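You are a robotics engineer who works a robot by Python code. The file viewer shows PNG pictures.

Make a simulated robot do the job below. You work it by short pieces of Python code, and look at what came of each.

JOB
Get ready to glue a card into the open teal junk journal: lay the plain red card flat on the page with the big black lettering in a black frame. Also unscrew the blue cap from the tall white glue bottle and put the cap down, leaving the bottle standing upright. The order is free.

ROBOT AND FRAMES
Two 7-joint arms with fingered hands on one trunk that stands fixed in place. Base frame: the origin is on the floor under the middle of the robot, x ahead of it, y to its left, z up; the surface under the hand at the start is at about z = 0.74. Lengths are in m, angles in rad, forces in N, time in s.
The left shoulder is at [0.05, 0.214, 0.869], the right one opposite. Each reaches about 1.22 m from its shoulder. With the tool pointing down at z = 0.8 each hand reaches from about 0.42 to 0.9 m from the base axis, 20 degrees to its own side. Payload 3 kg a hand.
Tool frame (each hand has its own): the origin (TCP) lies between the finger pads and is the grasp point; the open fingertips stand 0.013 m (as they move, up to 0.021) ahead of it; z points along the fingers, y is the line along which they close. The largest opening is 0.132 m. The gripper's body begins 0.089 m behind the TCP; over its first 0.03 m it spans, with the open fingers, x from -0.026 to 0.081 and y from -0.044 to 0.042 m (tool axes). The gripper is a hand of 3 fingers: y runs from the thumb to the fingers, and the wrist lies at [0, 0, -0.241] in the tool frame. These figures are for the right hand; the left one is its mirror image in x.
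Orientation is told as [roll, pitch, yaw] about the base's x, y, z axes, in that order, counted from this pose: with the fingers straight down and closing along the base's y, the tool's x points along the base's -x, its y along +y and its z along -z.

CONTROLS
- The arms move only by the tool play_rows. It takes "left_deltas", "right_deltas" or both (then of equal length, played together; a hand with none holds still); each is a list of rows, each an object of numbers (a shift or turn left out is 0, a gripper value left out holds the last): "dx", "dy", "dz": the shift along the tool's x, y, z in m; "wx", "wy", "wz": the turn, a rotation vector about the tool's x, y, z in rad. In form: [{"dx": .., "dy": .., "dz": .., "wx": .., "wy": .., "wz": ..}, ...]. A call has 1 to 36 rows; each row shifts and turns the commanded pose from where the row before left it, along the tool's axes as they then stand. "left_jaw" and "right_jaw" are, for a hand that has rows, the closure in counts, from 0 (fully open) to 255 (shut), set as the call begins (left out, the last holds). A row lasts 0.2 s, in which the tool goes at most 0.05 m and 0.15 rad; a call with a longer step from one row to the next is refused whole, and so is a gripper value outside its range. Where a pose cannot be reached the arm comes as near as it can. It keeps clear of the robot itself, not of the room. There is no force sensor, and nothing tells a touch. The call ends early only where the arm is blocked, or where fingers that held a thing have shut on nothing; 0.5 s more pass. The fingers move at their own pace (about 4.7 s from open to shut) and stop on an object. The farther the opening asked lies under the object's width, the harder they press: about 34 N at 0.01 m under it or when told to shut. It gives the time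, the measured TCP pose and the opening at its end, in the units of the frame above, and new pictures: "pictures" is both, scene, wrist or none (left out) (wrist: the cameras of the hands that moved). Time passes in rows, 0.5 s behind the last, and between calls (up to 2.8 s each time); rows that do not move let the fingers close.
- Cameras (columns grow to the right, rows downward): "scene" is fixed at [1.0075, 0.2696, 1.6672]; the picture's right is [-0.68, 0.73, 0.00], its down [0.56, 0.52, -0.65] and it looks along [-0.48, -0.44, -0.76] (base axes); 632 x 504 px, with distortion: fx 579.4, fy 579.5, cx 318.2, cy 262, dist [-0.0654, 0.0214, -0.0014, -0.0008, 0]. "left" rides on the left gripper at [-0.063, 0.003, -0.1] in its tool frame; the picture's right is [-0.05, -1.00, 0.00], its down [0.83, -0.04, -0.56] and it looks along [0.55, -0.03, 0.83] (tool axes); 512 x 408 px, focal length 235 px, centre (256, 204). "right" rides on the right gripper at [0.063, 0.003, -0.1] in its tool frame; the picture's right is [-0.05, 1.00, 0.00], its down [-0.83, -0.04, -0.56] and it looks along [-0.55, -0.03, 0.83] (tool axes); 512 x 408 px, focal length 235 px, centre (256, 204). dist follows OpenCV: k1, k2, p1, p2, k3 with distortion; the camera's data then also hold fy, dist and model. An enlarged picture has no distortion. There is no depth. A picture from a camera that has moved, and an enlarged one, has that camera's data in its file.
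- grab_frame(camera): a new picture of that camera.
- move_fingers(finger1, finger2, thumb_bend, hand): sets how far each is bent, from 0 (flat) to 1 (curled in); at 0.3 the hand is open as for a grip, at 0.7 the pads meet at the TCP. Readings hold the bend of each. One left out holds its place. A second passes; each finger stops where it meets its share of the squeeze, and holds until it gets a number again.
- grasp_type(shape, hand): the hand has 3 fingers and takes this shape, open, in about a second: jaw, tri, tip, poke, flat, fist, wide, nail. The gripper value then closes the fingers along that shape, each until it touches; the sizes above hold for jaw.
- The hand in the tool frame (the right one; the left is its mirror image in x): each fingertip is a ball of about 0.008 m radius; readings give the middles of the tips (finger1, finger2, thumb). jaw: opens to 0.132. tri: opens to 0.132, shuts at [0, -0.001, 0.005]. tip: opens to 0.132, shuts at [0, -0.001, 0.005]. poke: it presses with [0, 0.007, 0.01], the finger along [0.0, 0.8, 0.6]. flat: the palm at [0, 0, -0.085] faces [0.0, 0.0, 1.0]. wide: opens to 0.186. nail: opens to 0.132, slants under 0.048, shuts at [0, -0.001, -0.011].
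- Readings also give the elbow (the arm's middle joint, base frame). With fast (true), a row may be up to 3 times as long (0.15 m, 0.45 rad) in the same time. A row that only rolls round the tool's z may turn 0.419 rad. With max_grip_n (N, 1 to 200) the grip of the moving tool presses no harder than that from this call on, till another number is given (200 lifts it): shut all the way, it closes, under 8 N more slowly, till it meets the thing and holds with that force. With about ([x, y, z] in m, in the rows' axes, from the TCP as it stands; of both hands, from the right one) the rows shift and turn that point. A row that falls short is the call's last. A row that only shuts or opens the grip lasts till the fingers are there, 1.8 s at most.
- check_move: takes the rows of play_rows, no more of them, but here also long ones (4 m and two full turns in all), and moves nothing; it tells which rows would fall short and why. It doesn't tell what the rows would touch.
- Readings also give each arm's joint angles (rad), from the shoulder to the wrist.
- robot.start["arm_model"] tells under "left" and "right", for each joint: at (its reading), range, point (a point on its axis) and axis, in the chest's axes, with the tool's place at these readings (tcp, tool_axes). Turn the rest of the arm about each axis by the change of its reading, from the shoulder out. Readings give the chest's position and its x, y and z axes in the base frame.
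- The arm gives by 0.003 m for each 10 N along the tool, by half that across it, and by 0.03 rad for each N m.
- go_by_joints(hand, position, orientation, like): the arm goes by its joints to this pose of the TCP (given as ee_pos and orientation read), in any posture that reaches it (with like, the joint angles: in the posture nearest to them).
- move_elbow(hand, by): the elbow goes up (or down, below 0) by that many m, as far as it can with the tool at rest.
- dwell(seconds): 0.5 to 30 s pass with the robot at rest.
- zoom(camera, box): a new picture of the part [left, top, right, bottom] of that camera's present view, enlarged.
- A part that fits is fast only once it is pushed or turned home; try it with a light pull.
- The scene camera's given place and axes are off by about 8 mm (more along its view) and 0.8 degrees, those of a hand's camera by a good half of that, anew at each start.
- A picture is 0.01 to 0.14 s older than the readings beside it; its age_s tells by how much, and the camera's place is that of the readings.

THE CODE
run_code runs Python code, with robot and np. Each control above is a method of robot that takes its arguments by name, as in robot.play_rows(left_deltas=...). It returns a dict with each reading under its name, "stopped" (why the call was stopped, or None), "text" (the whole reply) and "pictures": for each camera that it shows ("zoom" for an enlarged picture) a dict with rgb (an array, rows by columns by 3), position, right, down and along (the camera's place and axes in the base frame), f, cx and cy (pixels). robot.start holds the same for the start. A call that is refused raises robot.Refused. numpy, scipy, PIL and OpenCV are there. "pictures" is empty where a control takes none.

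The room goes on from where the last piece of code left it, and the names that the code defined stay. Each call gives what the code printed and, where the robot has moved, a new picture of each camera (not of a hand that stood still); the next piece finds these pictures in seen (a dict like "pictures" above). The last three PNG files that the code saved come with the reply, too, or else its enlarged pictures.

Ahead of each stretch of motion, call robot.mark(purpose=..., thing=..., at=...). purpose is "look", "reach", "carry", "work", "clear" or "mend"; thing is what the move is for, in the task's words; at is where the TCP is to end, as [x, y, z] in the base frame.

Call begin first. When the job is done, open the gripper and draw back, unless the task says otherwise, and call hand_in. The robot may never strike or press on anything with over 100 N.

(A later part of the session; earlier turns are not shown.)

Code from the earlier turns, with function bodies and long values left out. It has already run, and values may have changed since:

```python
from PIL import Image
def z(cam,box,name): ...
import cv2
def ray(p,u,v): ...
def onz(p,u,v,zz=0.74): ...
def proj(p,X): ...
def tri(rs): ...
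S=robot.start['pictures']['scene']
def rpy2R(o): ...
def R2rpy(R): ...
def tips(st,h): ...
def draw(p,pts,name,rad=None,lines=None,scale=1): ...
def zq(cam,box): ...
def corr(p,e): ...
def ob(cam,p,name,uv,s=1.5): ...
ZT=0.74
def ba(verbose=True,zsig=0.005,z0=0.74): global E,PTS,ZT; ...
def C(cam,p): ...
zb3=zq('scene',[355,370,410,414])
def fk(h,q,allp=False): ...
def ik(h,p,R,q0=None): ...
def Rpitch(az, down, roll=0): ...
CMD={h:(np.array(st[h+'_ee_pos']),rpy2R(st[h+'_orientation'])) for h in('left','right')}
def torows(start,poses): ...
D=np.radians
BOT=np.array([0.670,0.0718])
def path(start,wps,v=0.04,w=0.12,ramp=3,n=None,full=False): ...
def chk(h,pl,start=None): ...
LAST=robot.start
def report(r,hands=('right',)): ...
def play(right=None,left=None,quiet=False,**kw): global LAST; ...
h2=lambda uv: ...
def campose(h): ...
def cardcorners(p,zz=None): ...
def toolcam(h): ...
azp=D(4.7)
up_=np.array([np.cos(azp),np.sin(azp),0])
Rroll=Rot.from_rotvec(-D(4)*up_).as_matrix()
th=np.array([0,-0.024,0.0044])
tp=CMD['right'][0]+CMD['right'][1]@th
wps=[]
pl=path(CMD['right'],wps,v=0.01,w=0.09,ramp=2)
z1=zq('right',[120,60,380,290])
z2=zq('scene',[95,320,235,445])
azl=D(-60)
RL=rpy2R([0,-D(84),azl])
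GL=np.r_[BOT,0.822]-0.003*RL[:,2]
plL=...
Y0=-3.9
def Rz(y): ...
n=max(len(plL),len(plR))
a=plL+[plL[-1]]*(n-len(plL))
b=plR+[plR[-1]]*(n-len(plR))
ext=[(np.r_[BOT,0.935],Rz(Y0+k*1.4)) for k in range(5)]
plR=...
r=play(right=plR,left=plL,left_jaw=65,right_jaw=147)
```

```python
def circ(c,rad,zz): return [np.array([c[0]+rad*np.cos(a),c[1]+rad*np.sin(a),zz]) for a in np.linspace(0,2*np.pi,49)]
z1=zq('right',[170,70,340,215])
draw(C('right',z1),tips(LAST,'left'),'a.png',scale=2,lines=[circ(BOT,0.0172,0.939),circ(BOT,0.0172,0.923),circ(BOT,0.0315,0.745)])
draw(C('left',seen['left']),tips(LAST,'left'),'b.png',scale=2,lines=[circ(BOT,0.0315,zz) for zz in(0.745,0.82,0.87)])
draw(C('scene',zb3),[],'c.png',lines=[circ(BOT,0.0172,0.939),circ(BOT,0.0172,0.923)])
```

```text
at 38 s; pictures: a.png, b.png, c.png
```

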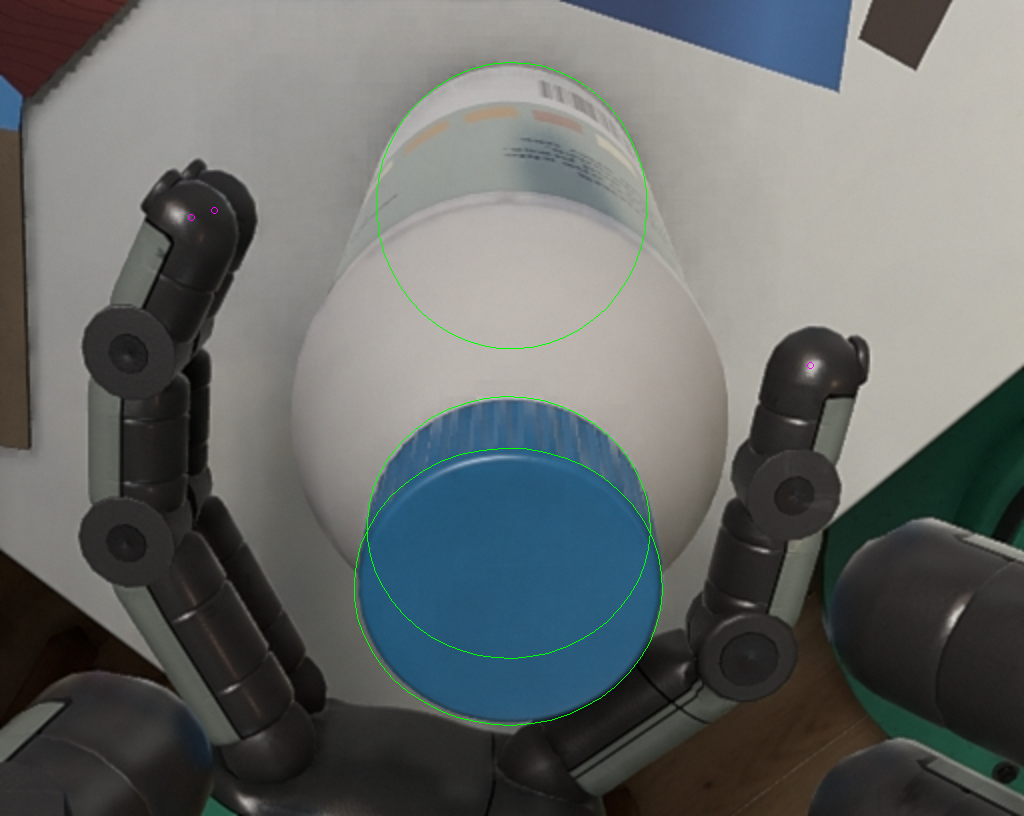

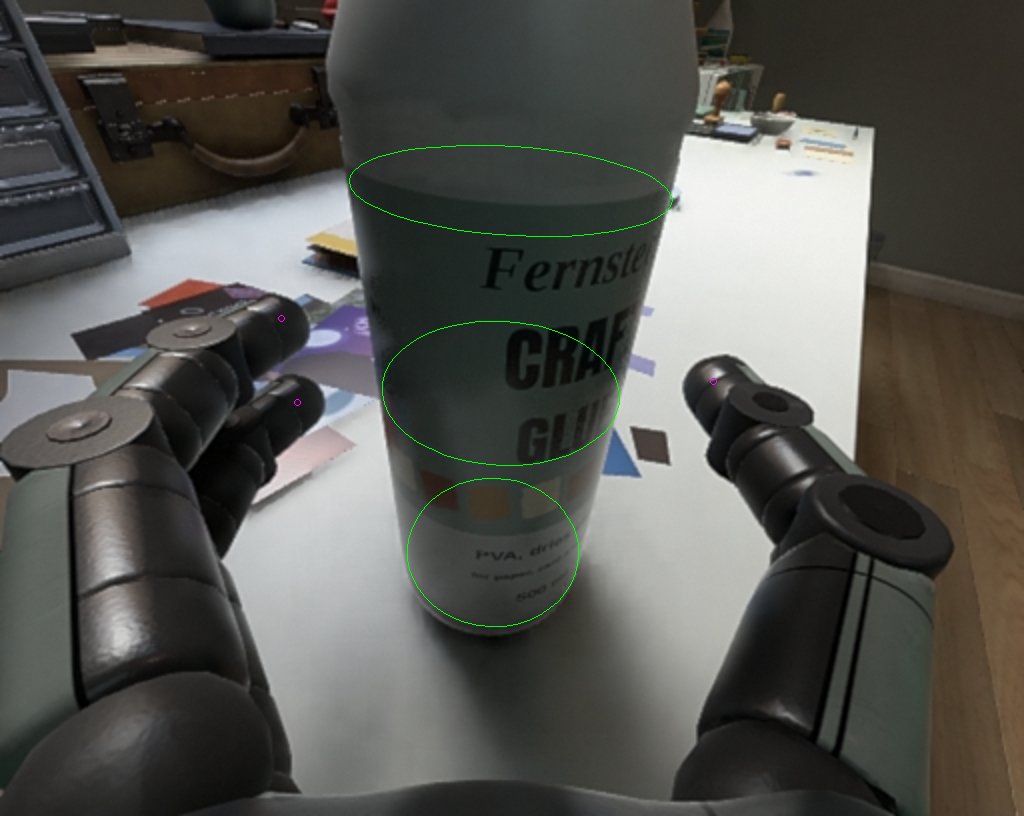

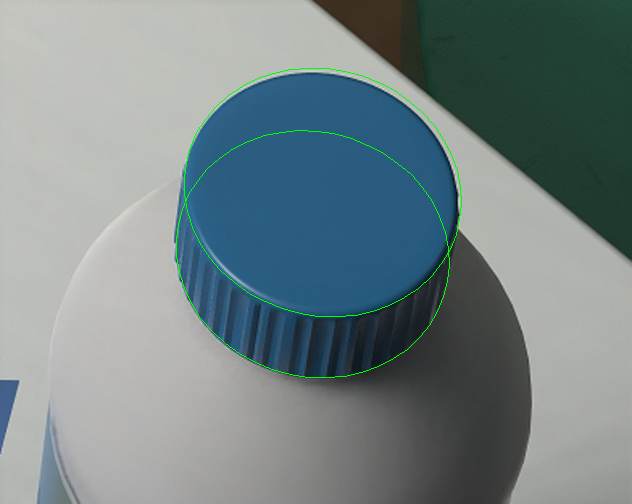

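```python
CAPT=np.r_[BOT,0.9358]-Rz(Y0)@np.array([0,0.0008,0])
robot.mark(purpose='reach',thing='blue cap',at=[float(x) for x in CAPT])
plr=path(CMD['right'],[(CAPT,Rz(Y0))],v=0.008,ramp=2);plr+=[plr[-1]]*1
r=play(right=plr,left=[CMD['left']]*len(plr),left_jaw=255,max_grip_n=28)
r=play(right=[CMD['right']]*2,right_jaw=255,max_grip_n=28)
report(r,['left'])
z1=zq('right',[150,70,360,250]);draw(C('right',z1),[],'a.png',scale=2,lines=[circ(BOT,0.0172,0.939),circ(BOT,0.0315,0.745)])
draw(C('left',robot.grab_frame(camera='left')['pictures']['left']),tips(LAST,'left'),'b.png',scale=2,lines=[circ(BOT,0.0315,zz) for zz in(0.745,0.82,0.87)])
print(tips(LAST,'right'),tips(LAST,'left'))
```

```text
t 40.3 stopped None
right pos [0.6695 0.0729 0.9365] err mm [-1.1  0.5  0.7] rot err [-0.002  0.002 -0.001] w 0.0567 bend [0.53, 0.53, 0.52]
  tips [[0.0117, 0.0362, 0.0057], [-0.0125, 0.0359, 0.0051], [-0.0008, -0.0371, 0.0043]] q [-0.18, 0.283, -0.178, 0.199, 0.232, 0.492, 2.758] elbow [0.4535, -0.0279, 1.299]
left pos [0.6685 0.074  0.821 ] err mm [-0.  -0.4 -1.3] rot err [-0.001 -0.001 -0.005] w 0.0611 bend [0.52, 0.52, 0.51]
  tips [[-0.0122, 0.0374, 0.0051], [0.0118, 0.0374, 0.0049], [0.0003, -0.0409, 0.0043]] q [-0.007, 0.347, 0.496, 0.469, 1.115, 0.356, -1.381] elbow [0.4277, 0.4141, 1.0636]
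t 42.9 stopped None
right pos [0.6702 0.072  0.9363] err mm [-0.4 -0.4  0.5] rot err [-0.002  0.002 -0.001] w 0.0271 bend [0.64, 0.63, 0.61]
  tips [[0.0124, 0.0176, 0.0044], [-0.0118, 0.0197, 0.0048], [0.0007, -0.0216, 0.0033]] q [-0.18, 0.283, -0.178, 0.197, 0.232, 0.492, 2.759] elbow [0.4535, -0.0261, 1.2988]
t 42.9 stopped None
left pos [0.6686 0.0741 0.8211] err mm [ 0.1 -0.3 -1.2] rot err [-0.001 -0.002 -0.004] w 0.0548 bend [0.54, 0.53, 0.53]
  tips [[-0.0118, 0.0355, 0.0051], [0.0126, 0.0357, 0.0049], [-0.0002, -0.0368, 0.0044]] q [-0.007, 0.347, 0.497, 0.469, 1.115, 0.356, -1.382] elbow [0.429, 0.4165, 1.061]
[[0.6671 0.0507 0.932 ]
 [0.6481 0.0658 0.9316]
 [0.6856 0.0872 0.9329]] [[0.7025 0.0863 0.8324]
 [0.7014 0.0887 0.8081]
 [0.6388 0.052  0.8208]]
at 43 s; pictures: scene, right, left, a.png, b.png
```

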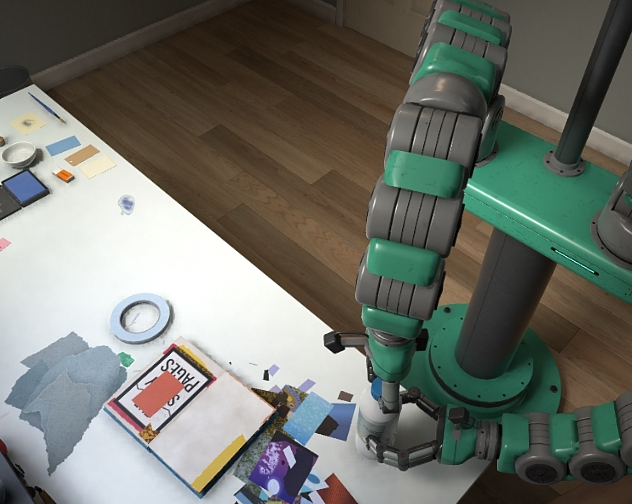

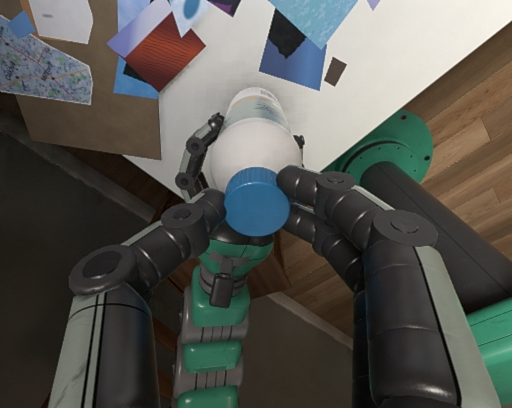

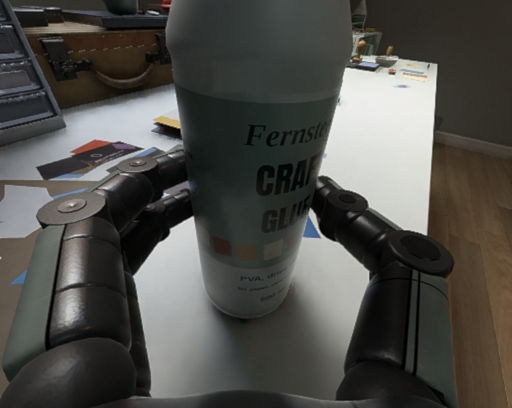

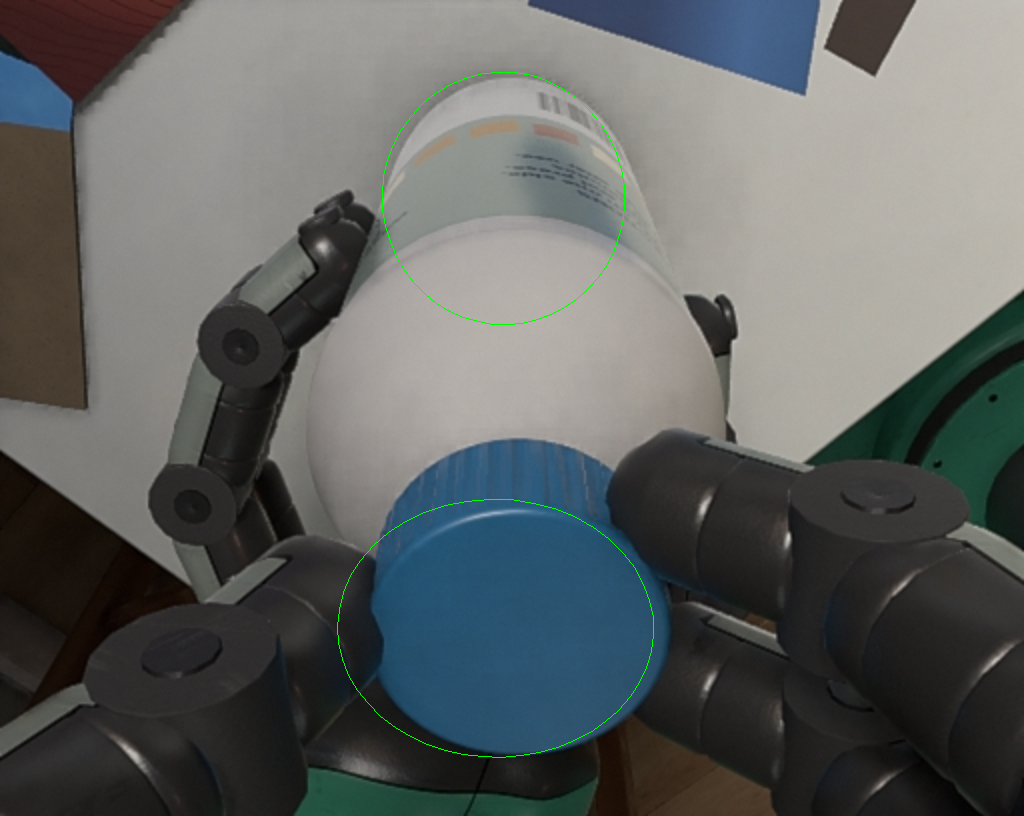

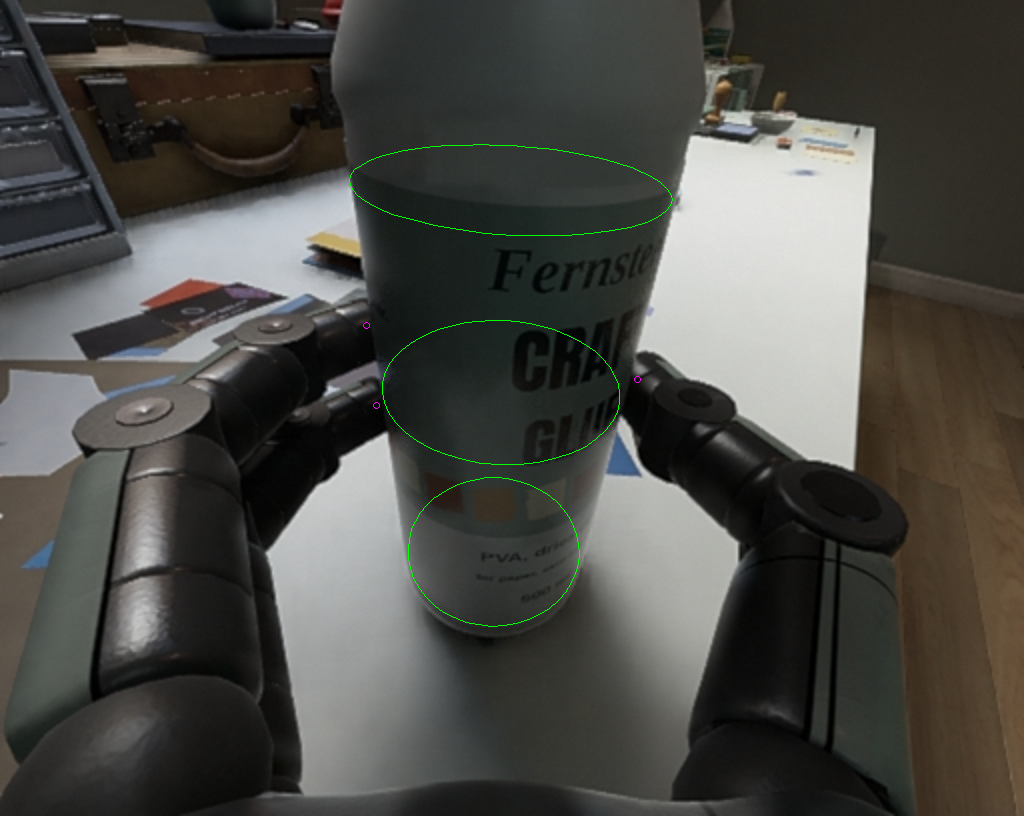

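```python
off=np.array([-0.001,0.001,0]);AX=CMD['right'][0]+CMD['right'][1]@off
def turnposes(a0,a1,z0,z1,step=0.22):
    n=int(np.ceil(abs(a1-a0)/step))+1;k=np.arange(n);w=np.minimum(1,np.minimum((k+1)/2,(n-k)/2));s=np.cumsum(w)/w.sum()
    return [(np.r_[AX[:2],z0+(z1-z0)*x]-Rz(a0+(a1-a0)*x)@off,Rz(a0+(a1-a0)*x)) for x in s]
zc0=zq('right',[210,160,305,240])
robot.mark(purpose='work',thing='blue cap',at=[float(x) for x in AX])
r=play(right=turnposes(Y0,Y0+1.5,AX[2],AX[2]+0.0008,0.2));report(r,['left'])
zc1=zq('right',[210,160,305,240])
Image.fromarray(np.hstack([zc0['rgb'],zc1['rgb']])).save('a.png')
```

```text
t 45.0 stopped None
right pos [0.6698 0.0737 0.9361] err mm [ 0.6 -0.1 -0.5] rot err [-0.007 -0.003 -0.004] w 0.0271 bend [0.64, 0.63, 0.61]
  tips [[0.0113, 0.0183, 0.0039], [-0.0122, 0.0195, 0.0053], [0.0007, -0.0216, 0.0033]] q [-0.164, 0.283, -0.194, 0.197, 0.246, 0.492, 1.265] elbow [0.454, -0.0251, 1.3014]
t 45.0 stopped None
left pos [0.6685 0.0743 0.8211] err mm [-0.  -0.1 -1.2] rot err [ 0.001 -0.    -0.002] w 0.0549 bend [0.54, 0.54, 0.53]
  tips [[-0.0118, 0.0355, 0.0051], [0.0126, 0.0357, 0.0049], [-0.0002, -0.0368, 0.0044]] q [-0.005, 0.347, 0.497, 0.469, 1.115, 0.356, -1.382] elbow [0.4259, 0.4163, 1.0621]
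at 45 s; pictures: scene, right, a.png
```

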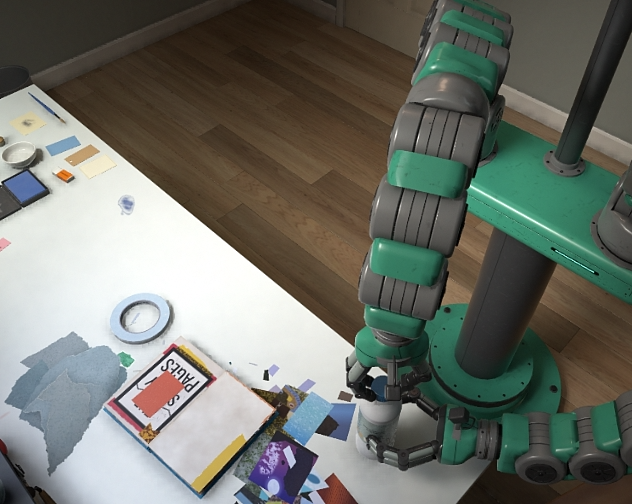

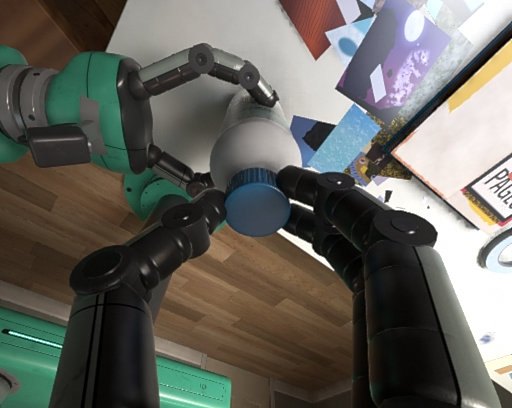

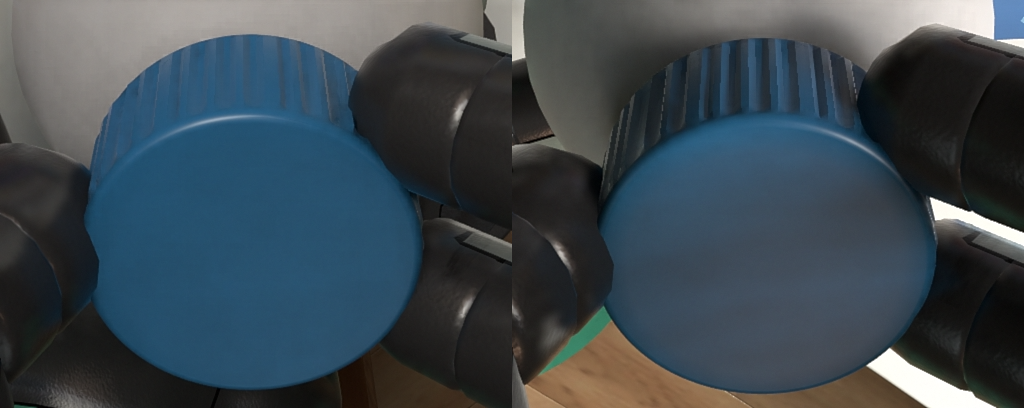

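```python
Lref=seen['left'] if 'left' in seen else None
Lnow=robot.grab_frame(camera='left')['pictures']['left']
old=np.array(Image.open('b.png').resize((512,408),Image.BICUBIC))
def shift(a,b):
    g=lambda x:cv2.cvtColor(x,cv2.COLOR_RGB2GRAY)
    m=cv2.matchTemplate(g(b),g(a)[122:156,240:320],cv2.TM_CCOEFF_NORMED);_,v,_,l=cv2.minMaxLoc(m);return v,l[0]-240,l[1]-122
sh=shift(old,Lnow['rgb']);print(sh)
if sh[0]>0.7 and abs(sh[1])<12:
    pl=turnposes(Y0+1.5,Y0+5.6,AX[2]+0.0008,AX[2]+0.004,0.26);print(chk('right',pl))
    r=play(right=pl);report(r,['left'])
    print(campose('right')[0],campose('left')[0])
zc2=zq('right',[210,160,305,240]);L2=robot.grab_frame(camera='left')['pictures']['left']
Image.fromarray(np.vstack([np.hstack([zc1['rgb'],zc2['rgb']]),np.hstack([Lnow['rgb'],L2['rgb']])])).save('a.png');print(shift(old,L2['rgb']))
```

```text
(0.9589267373085022, 2, 0)
every row is in reach
t 48.9 stopped None
right pos [0.671  0.0705 0.9404] err mm [ 0.7 -1.   0.6] rot err [-0.003  0.006  0.003] w 0.0279 bend [0.64, 0.63, 0.61]
  tips [[0.0113, 0.0183, 0.0039], [-0.0114, 0.0191, 0.0048], [0.0007, -0.0216, 0.0033]] q [0.246, 0.295, -0.428, 0.101, 0.501, 0.552, -2.749] elbow [0.4624, -0.0517, 1.268]
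t 48.9 stopped None
left pos [0.6686 0.0741 0.821 ] err mm [ 0.1 -0.3 -1.3] rot err [-0.    -0.001 -0.002] w 0.0549 bend [0.54, 0.54, 0.53]
  tips [[-0.0118, 0.0355, 0.0051], [0.0126, 0.0357, 0.0049], [-0.0002, -0.0368, 0.0044]] q [-0.007, 0.347, 0.497, 0.469, 1.115, 0.356, -1.381] elbow [0.4292, 0.414, 1.0649]
[0.6694 0.0714 0.9406] [0.6678 0.0754 0.8212]
(0.9815487265586853, 1, 0)
at 49 s; pictures: scene, right, a.png
```

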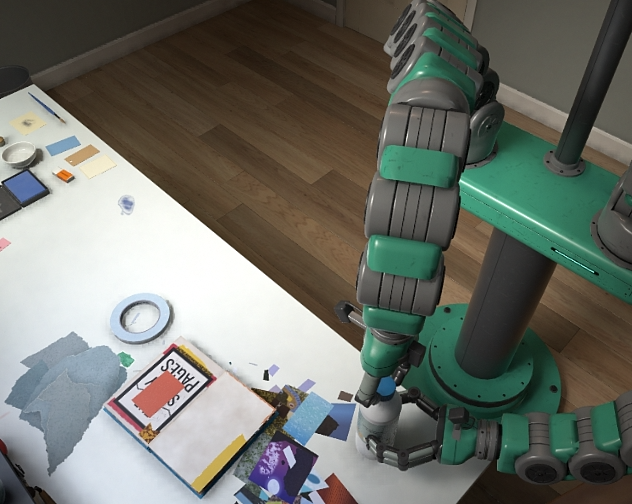

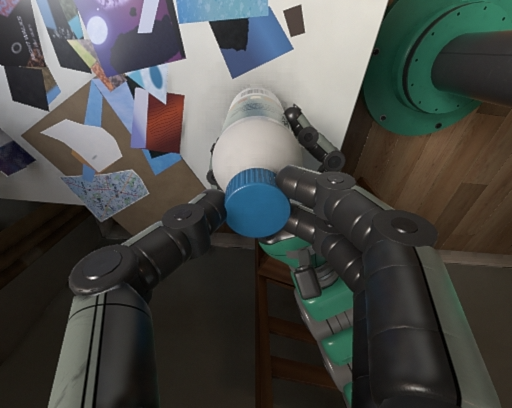

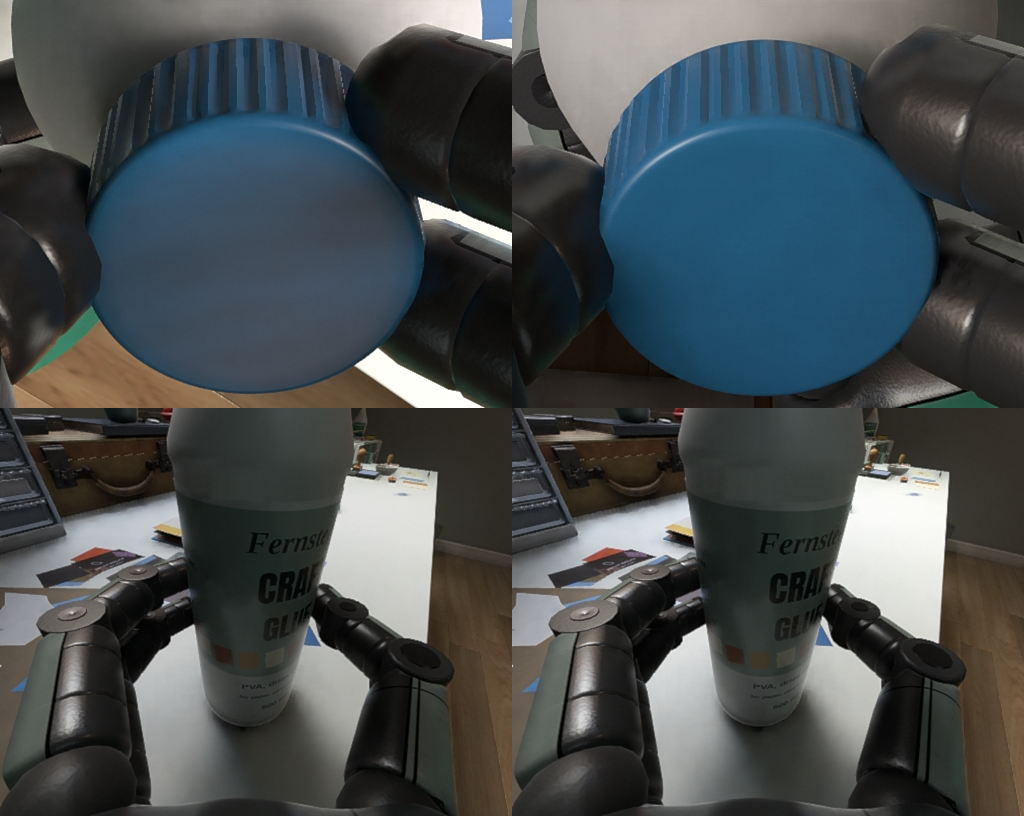

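```python
zl0=zq('left',[180,230,320,340]);p0,R0c=CMD['right']
robot.mark(purpose='work',thing='blue cap',at=[float(x) for x in p0+[0,0,0.005]])
r=play(right=[(p0+[0,0,0.0025],R0c),(p0+[0,0,0.005],R0c)]);report(r,['left'])
print(campose('right')[0],campose('left')[0])
zc3=zq('right',[210,160,305,240]);zl1=zq('left',[180,230,320,340])
Image.fromarray(np.vstack([np.hstack([zc2['rgb'],zc3['rgb']]),np.hstack([zl0['rgb'],zl1['rgb']])])).save('a.png')
Image.fromarray(zq('scene',[335,355,440,439])['rgb']).save('c.png')
```

```text
t 49.5 stopped None
right pos [0.6704 0.0721 0.9441] err mm [ 0.1  0.6 -0.7] rot err [-0.001  0.004 -0.001] w 0.0279 bend [0.64, 0.63, 0.61]
  tips [[0.0113, 0.0183, 0.0039], [-0.0114, 0.0191, 0.0048], [0.0003, -0.0208, 0.0032]] q [0.244, 0.295, -0.424, 0.098, 0.499, 0.555, -2.744] elbow [0.4602, -0.0536, 1.2706]
t 49.5 stopped None
left pos [0.6686 0.0741 0.821 ] err mm [ 0.1 -0.3 -1.3] rot err [-0.    -0.001 -0.002] w 0.0549 bend [0.54, 0.54, 0.53]
  tips [[-0.0118, 0.0355, 0.0051], [0.0126, 0.0357, 0.0049], [-0.0002, -0.0368, 0.0044]] q [-0.007, 0.347, 0.497, 0.469, 1.115, 0.356, -1.381] elbow [0.4292, 0.4155, 1.0622]
[0.6706 0.0714 0.9446] [0.6677 0.0754 0.8212]
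at 50 s; pictures: scene, right, a.png, c.png
```

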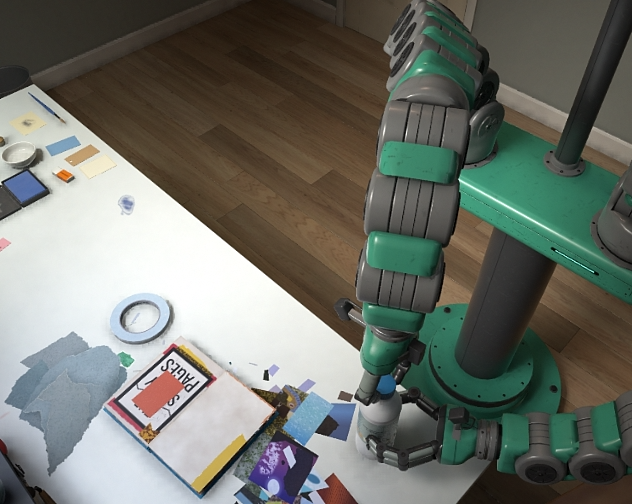

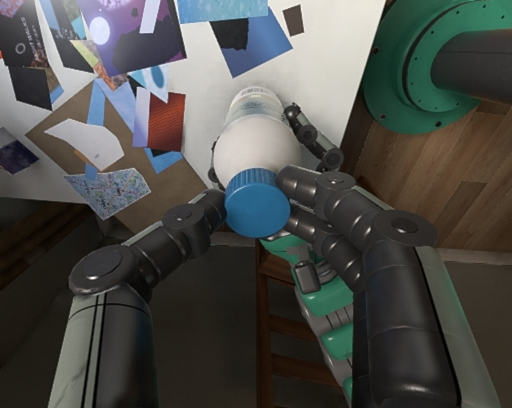

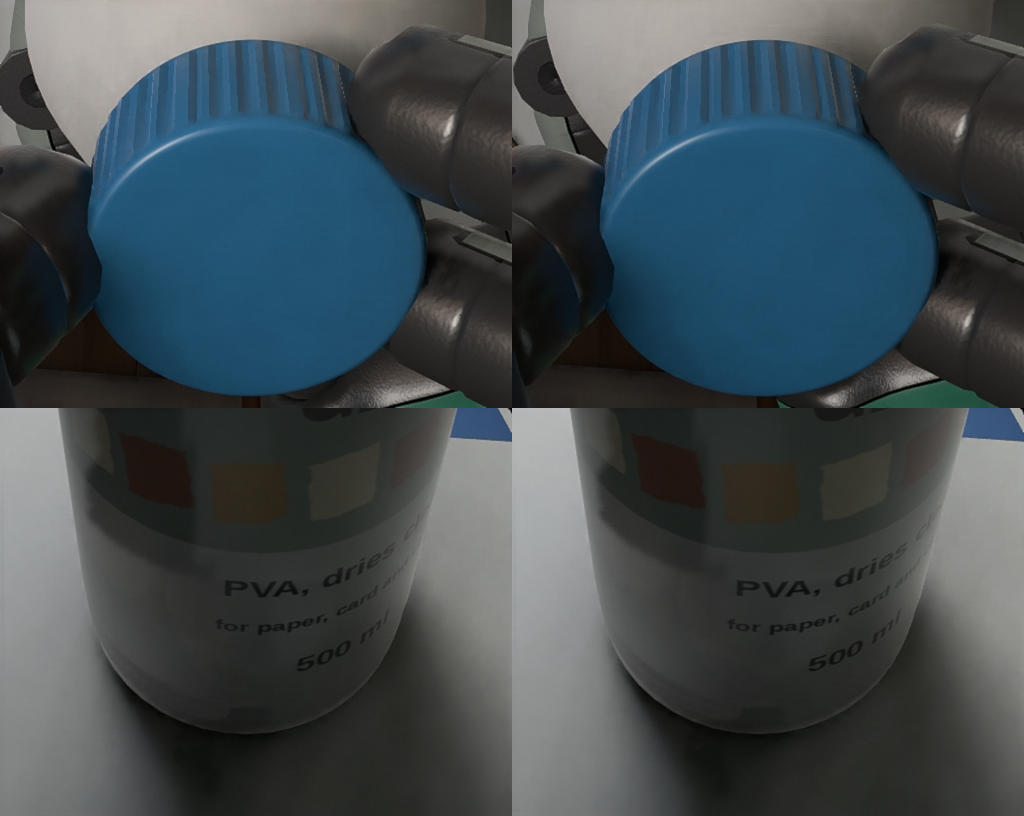

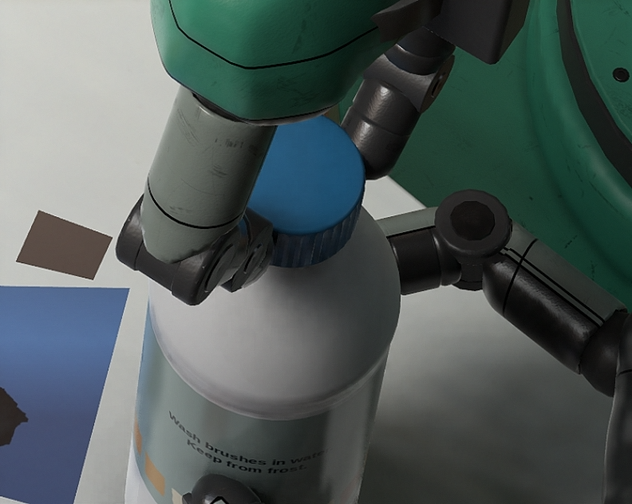

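```python
print([onz(C('scene',S),*uv,ZT)[:2] for uv in[(310,380),(274,366),(256,363),(235,368)]])
SP=np.array([0.628,-0.165]);p0,R0c=CMD['right'];Rput=Rz(0.9)
pl=path(CMD['right'],[(p0+[0,0,0.028],R0c),([0.664,0.035,0.99],Rz(1.55)),([0.642,-0.10,0.93],Rz(1.15)),(np.r_[SP,0.80],Rput),(np.r_[SP,0.762],Rput)],v=0.026,ramp=3)
pl+=[(np.r_[SP,0.757],Rput),(np.r_[SP,0.7542],Rput)]
msg=chk('right',pl);print(len(pl),msg)
if msg.startswith('every'):
    robot.mark(purpose='carry',thing='blue cap',at=[0.628,-0.165,0.754])
    r=play(right=pl);print(campose('right')[0])
    zc4=zq('right',[210,160,305,240]);Image.fromarray(np.hstack([zc3['rgb'],zc4['rgb']])).save('a.png')
    Image.fromarray(zq('scene',[245,300,350,384])['rgb']).save('b.png')
    Image.fromarray(zq('scene',[335,370,440,464])['rgb']).save('c.png')
```

```text
[array([ 0.6558, -0.0892]), array([ 0.6801, -0.1575]), array([ 0.6985, -0.1863]), array([ 0.7321, -0.2066])]
20 every row is in reach
t 54.0 stopped None
right pos [ 0.6274 -0.1655  0.7543] err mm [-0.6 -0.5  0.1] rot err [-0.002  0.     0.003] w 0.028 bend [0.64, 0.63, 0.61]
  tips [[0.0113, 0.0183, 0.0039], [-0.0114, 0.0191, 0.0048], [0.0003, -0.0208, 0.0032]] q [0.215, 0.251, -0.337, 0.387, 0.661, 0.278, -2.67] elbow [0.4672, -0.1304, 1.2292]
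[ 0.6279 -0.1643  0.7543]
at 54 s; pictures: scene, right, a.png, b.png, c.png
```

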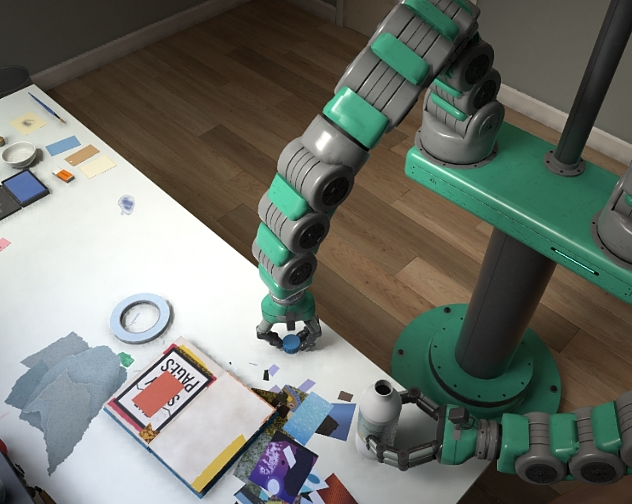

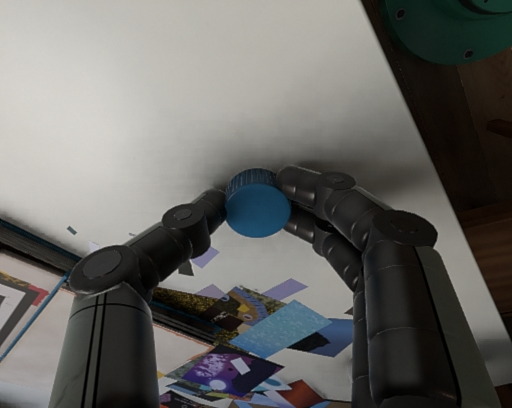

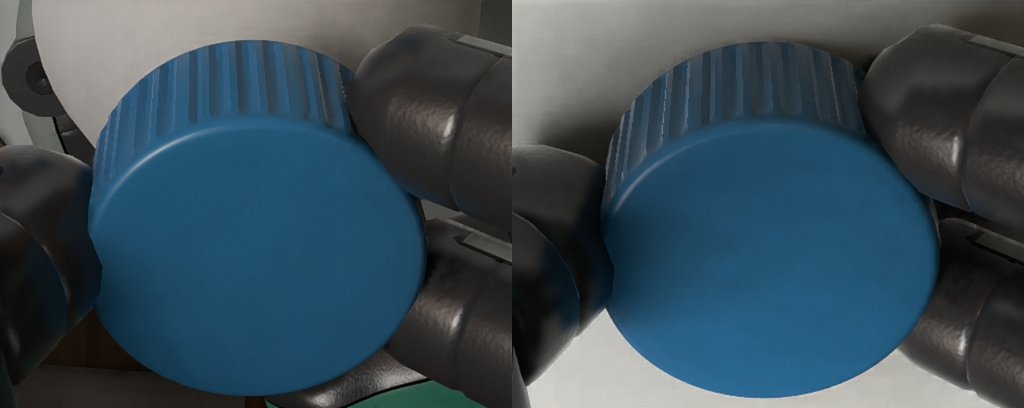

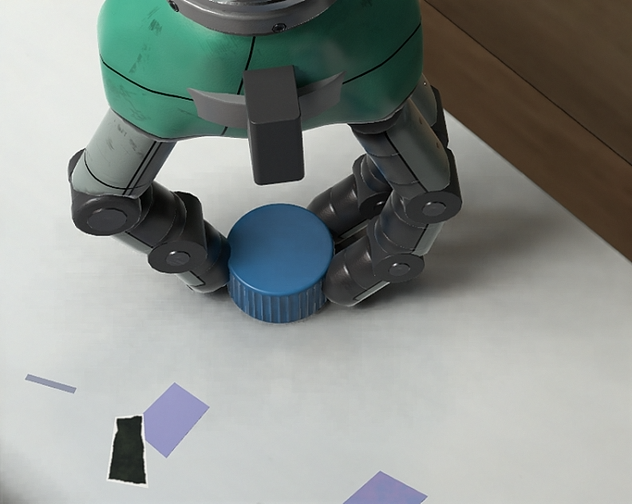

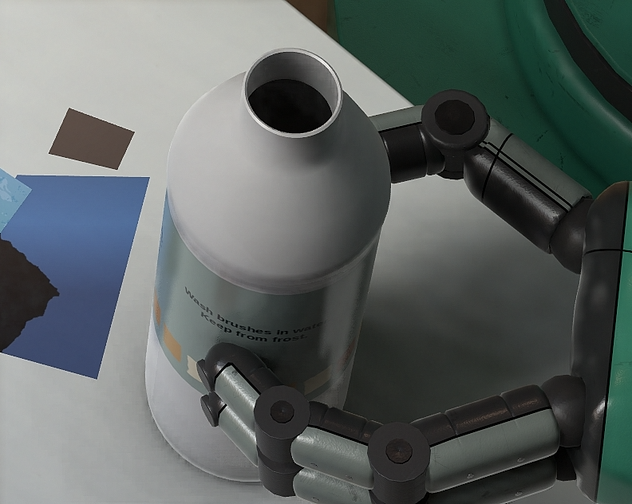

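```python
robot.mark(purpose='clear',thing='blue cap and glue bottle',at=[0.60,-0.19,0.92])
p0,R0c=CMD['right']
r=play(right=[(p0,R0c)],left=[CMD['left']],right_jaw=160,left_jaw=65)
if r['left_gripper_width']>0.08 and r['right_gripper_width']>0.042:
    plR=path(CMD['right'],[(p0+[0,0,0.05],R0c),([0.60,-0.19,0.92],R0c)],v=0.025,n=9)
    plL=path(CMD['left'],[(GL-0.07*RL[:,2],RL),(GL-0.14*RL[:,2]+[0,0,0.04],RL)],v=0.025,n=9)
    msg=robot.check_move(left_deltas=torows(CMD['left'],plL),right_deltas=torows(CMD['right'],plR))['text'];print(msg)
    if msg.startswith('every'): r=play(right=plR,left=plL,right_jaw=0,left_jaw=0)
zj2=z('scene',[90,320,290,504],'a.png');zb4=z('scene',[320,360,440,480],'b.png');zz_=z('scene',[245,300,350,384],'c.png')
```

```text
t 56.1 stopped None
right pos [ 0.6275 -0.1656  0.7539] err mm [-0.5 -0.6 -0.3] rot err [-0.002  0.     0.003] w 0.0444 bend [0.57, 0.56, 0.57]
  tips [[0.0121, 0.0299, 0.0055], [-0.0117, 0.0307, 0.0048], [0.0005, -0.0314, 0.0039]] q [0.216, 0.251, -0.337, 0.387, 0.66, 0.278, -2.669] elbow [0.4654, -0.1306, 1.2269]
left pos [0.6686 0.0741 0.8211] err mm [ 0.1 -0.3 -1.2] rot err [ 0.003  0.001 -0.001] w 0.0966 bend [0.41, 0.4, 0.41]
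  tips [[-0.0125, 0.0566, 0.0049], [0.0118, 0.0571, 0.0049], [0.0001, -0.0586, 0.0044]] q [-0.007, 0.347, 0.497, 0.469, 1.115, 0.356, -1.381] elbow [0.4273, 0.4162, 1.0624]
every row is in reach
left fingertips at the last pose, as now bent (base frame): [[0.651, 0.218, 0.888], [0.65, 0.22, 0.864], [0.55, 0.162, 0.877]]
right fingertips at the last pose, as now bent (base frame): [[0.569, -0.181, 0.915], [0.583, -0.161, 0.915], [0.624, -0.209, 0.916]]
t 58.4 stopped None
right pos [ 0.6007 -0.1896  0.9199] err mm [ 0.7  0.4 -0.1] rot err [-0.003 -0.001  0.003] w 0.1318 bend [0.3, 0.3, 0.3]
  tips [[0.0118, 0.0743, 0.0045], [-0.0118, 0.0739, 0.0049], [0.0009, -0.075, 0.0042]] q [0.284, 0.147, -0.332, 0.377, 0.646, 0.393, -2.716] elbow [0.3959, -0.1364, 1.3376]
left pos [0.5994 0.1944 0.8755] err mm [ 0.5 -0.6 -1.4] rot err [0.003 0.001 0.001] w 0.1319 bend [0.3, 0.3, 0.3]
  tips [[-0.0115, 0.0736, 0.0065], [0.0121, 0.074, 0.0048], [0.0003, -0.075, 0.0032]] q [0.414, 0.302, 0.4, 0.511, 0.908, 0.368, -1.276] elbow [0.3437, 0.5184, 1.121]
a.png (504, 632, 3) {'position': array([1.0075, 0.2696, 1.6672]), 'right': array([-0.682 ,  0.7314,  0.    ]), 'down': array([ 0.5556,  0.518 , -0.6503]), 'along': array([-0.4757, -0.4435, -0.7596]), 'f': 1544.4, 'cx': 663.7, 'cy': -155.0, 'age_s': 0.063}
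b.png (504, 632, 3) {'position': array([1.0075, 0.2696, 1.6672]), 'right': array([-0.682 ,  0.7314,  0.    ]), 'down': array([ 0.5556,  0.518 , -0.6503]), 'along': array([-0.4757, -0.4435, -0.7596]), 'f': 2379.7, 'cx': 58.6, 'cy': -403.4, 'age_s': 0.063}
c.png (504, 632, 3) {'position': array([1.0075, 0.2696, 1.6672]), 'right': array([-0.682 ,  0.7314,  0.    ]), 'down': array([ 0.5556,  0.518 , -0.6503]), 'along': array([-0.4757, -0.4435, -0.7596]), 'f': 3458.4, 'cx': 439.9, 'cy': -227.2, 'age_s': 0.063}
at 58 s; pictures: scene, right, left, a.png, b.png, c.png
```

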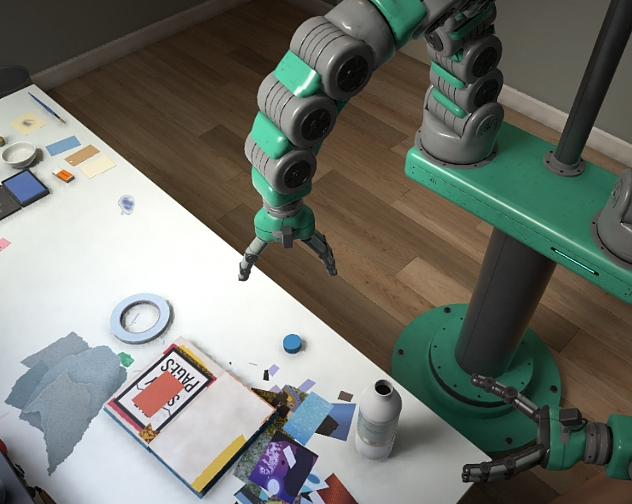

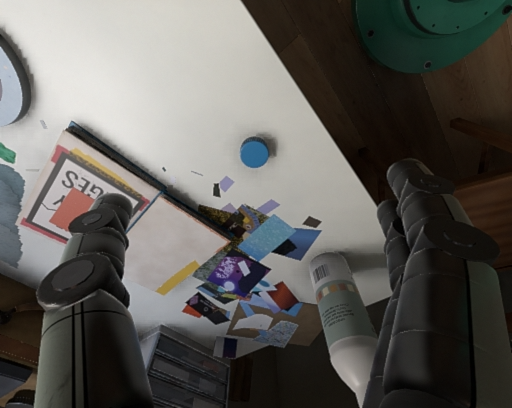

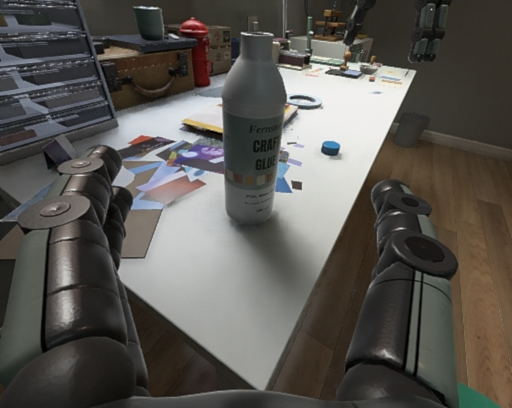

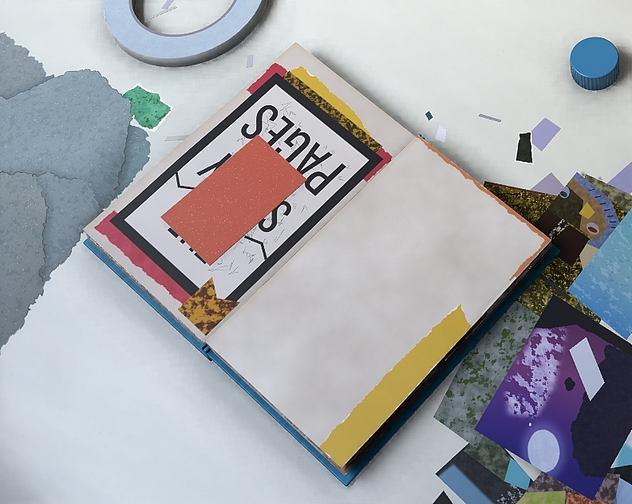

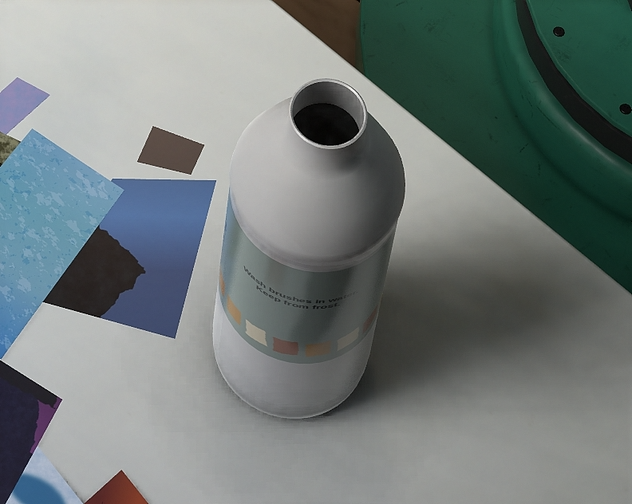

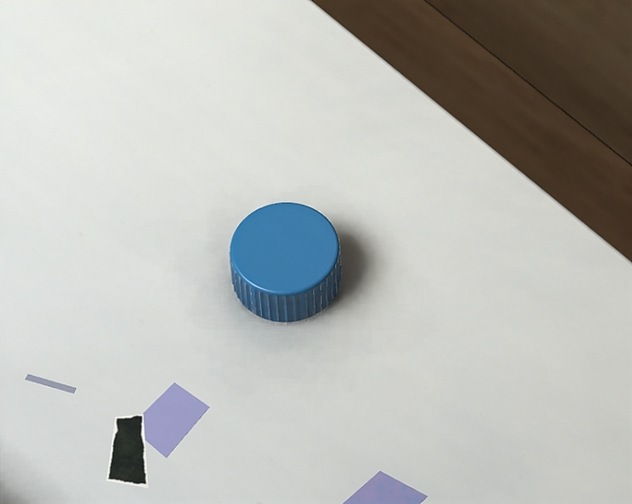

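Request:
hand_in()

```text
Handed in.
```

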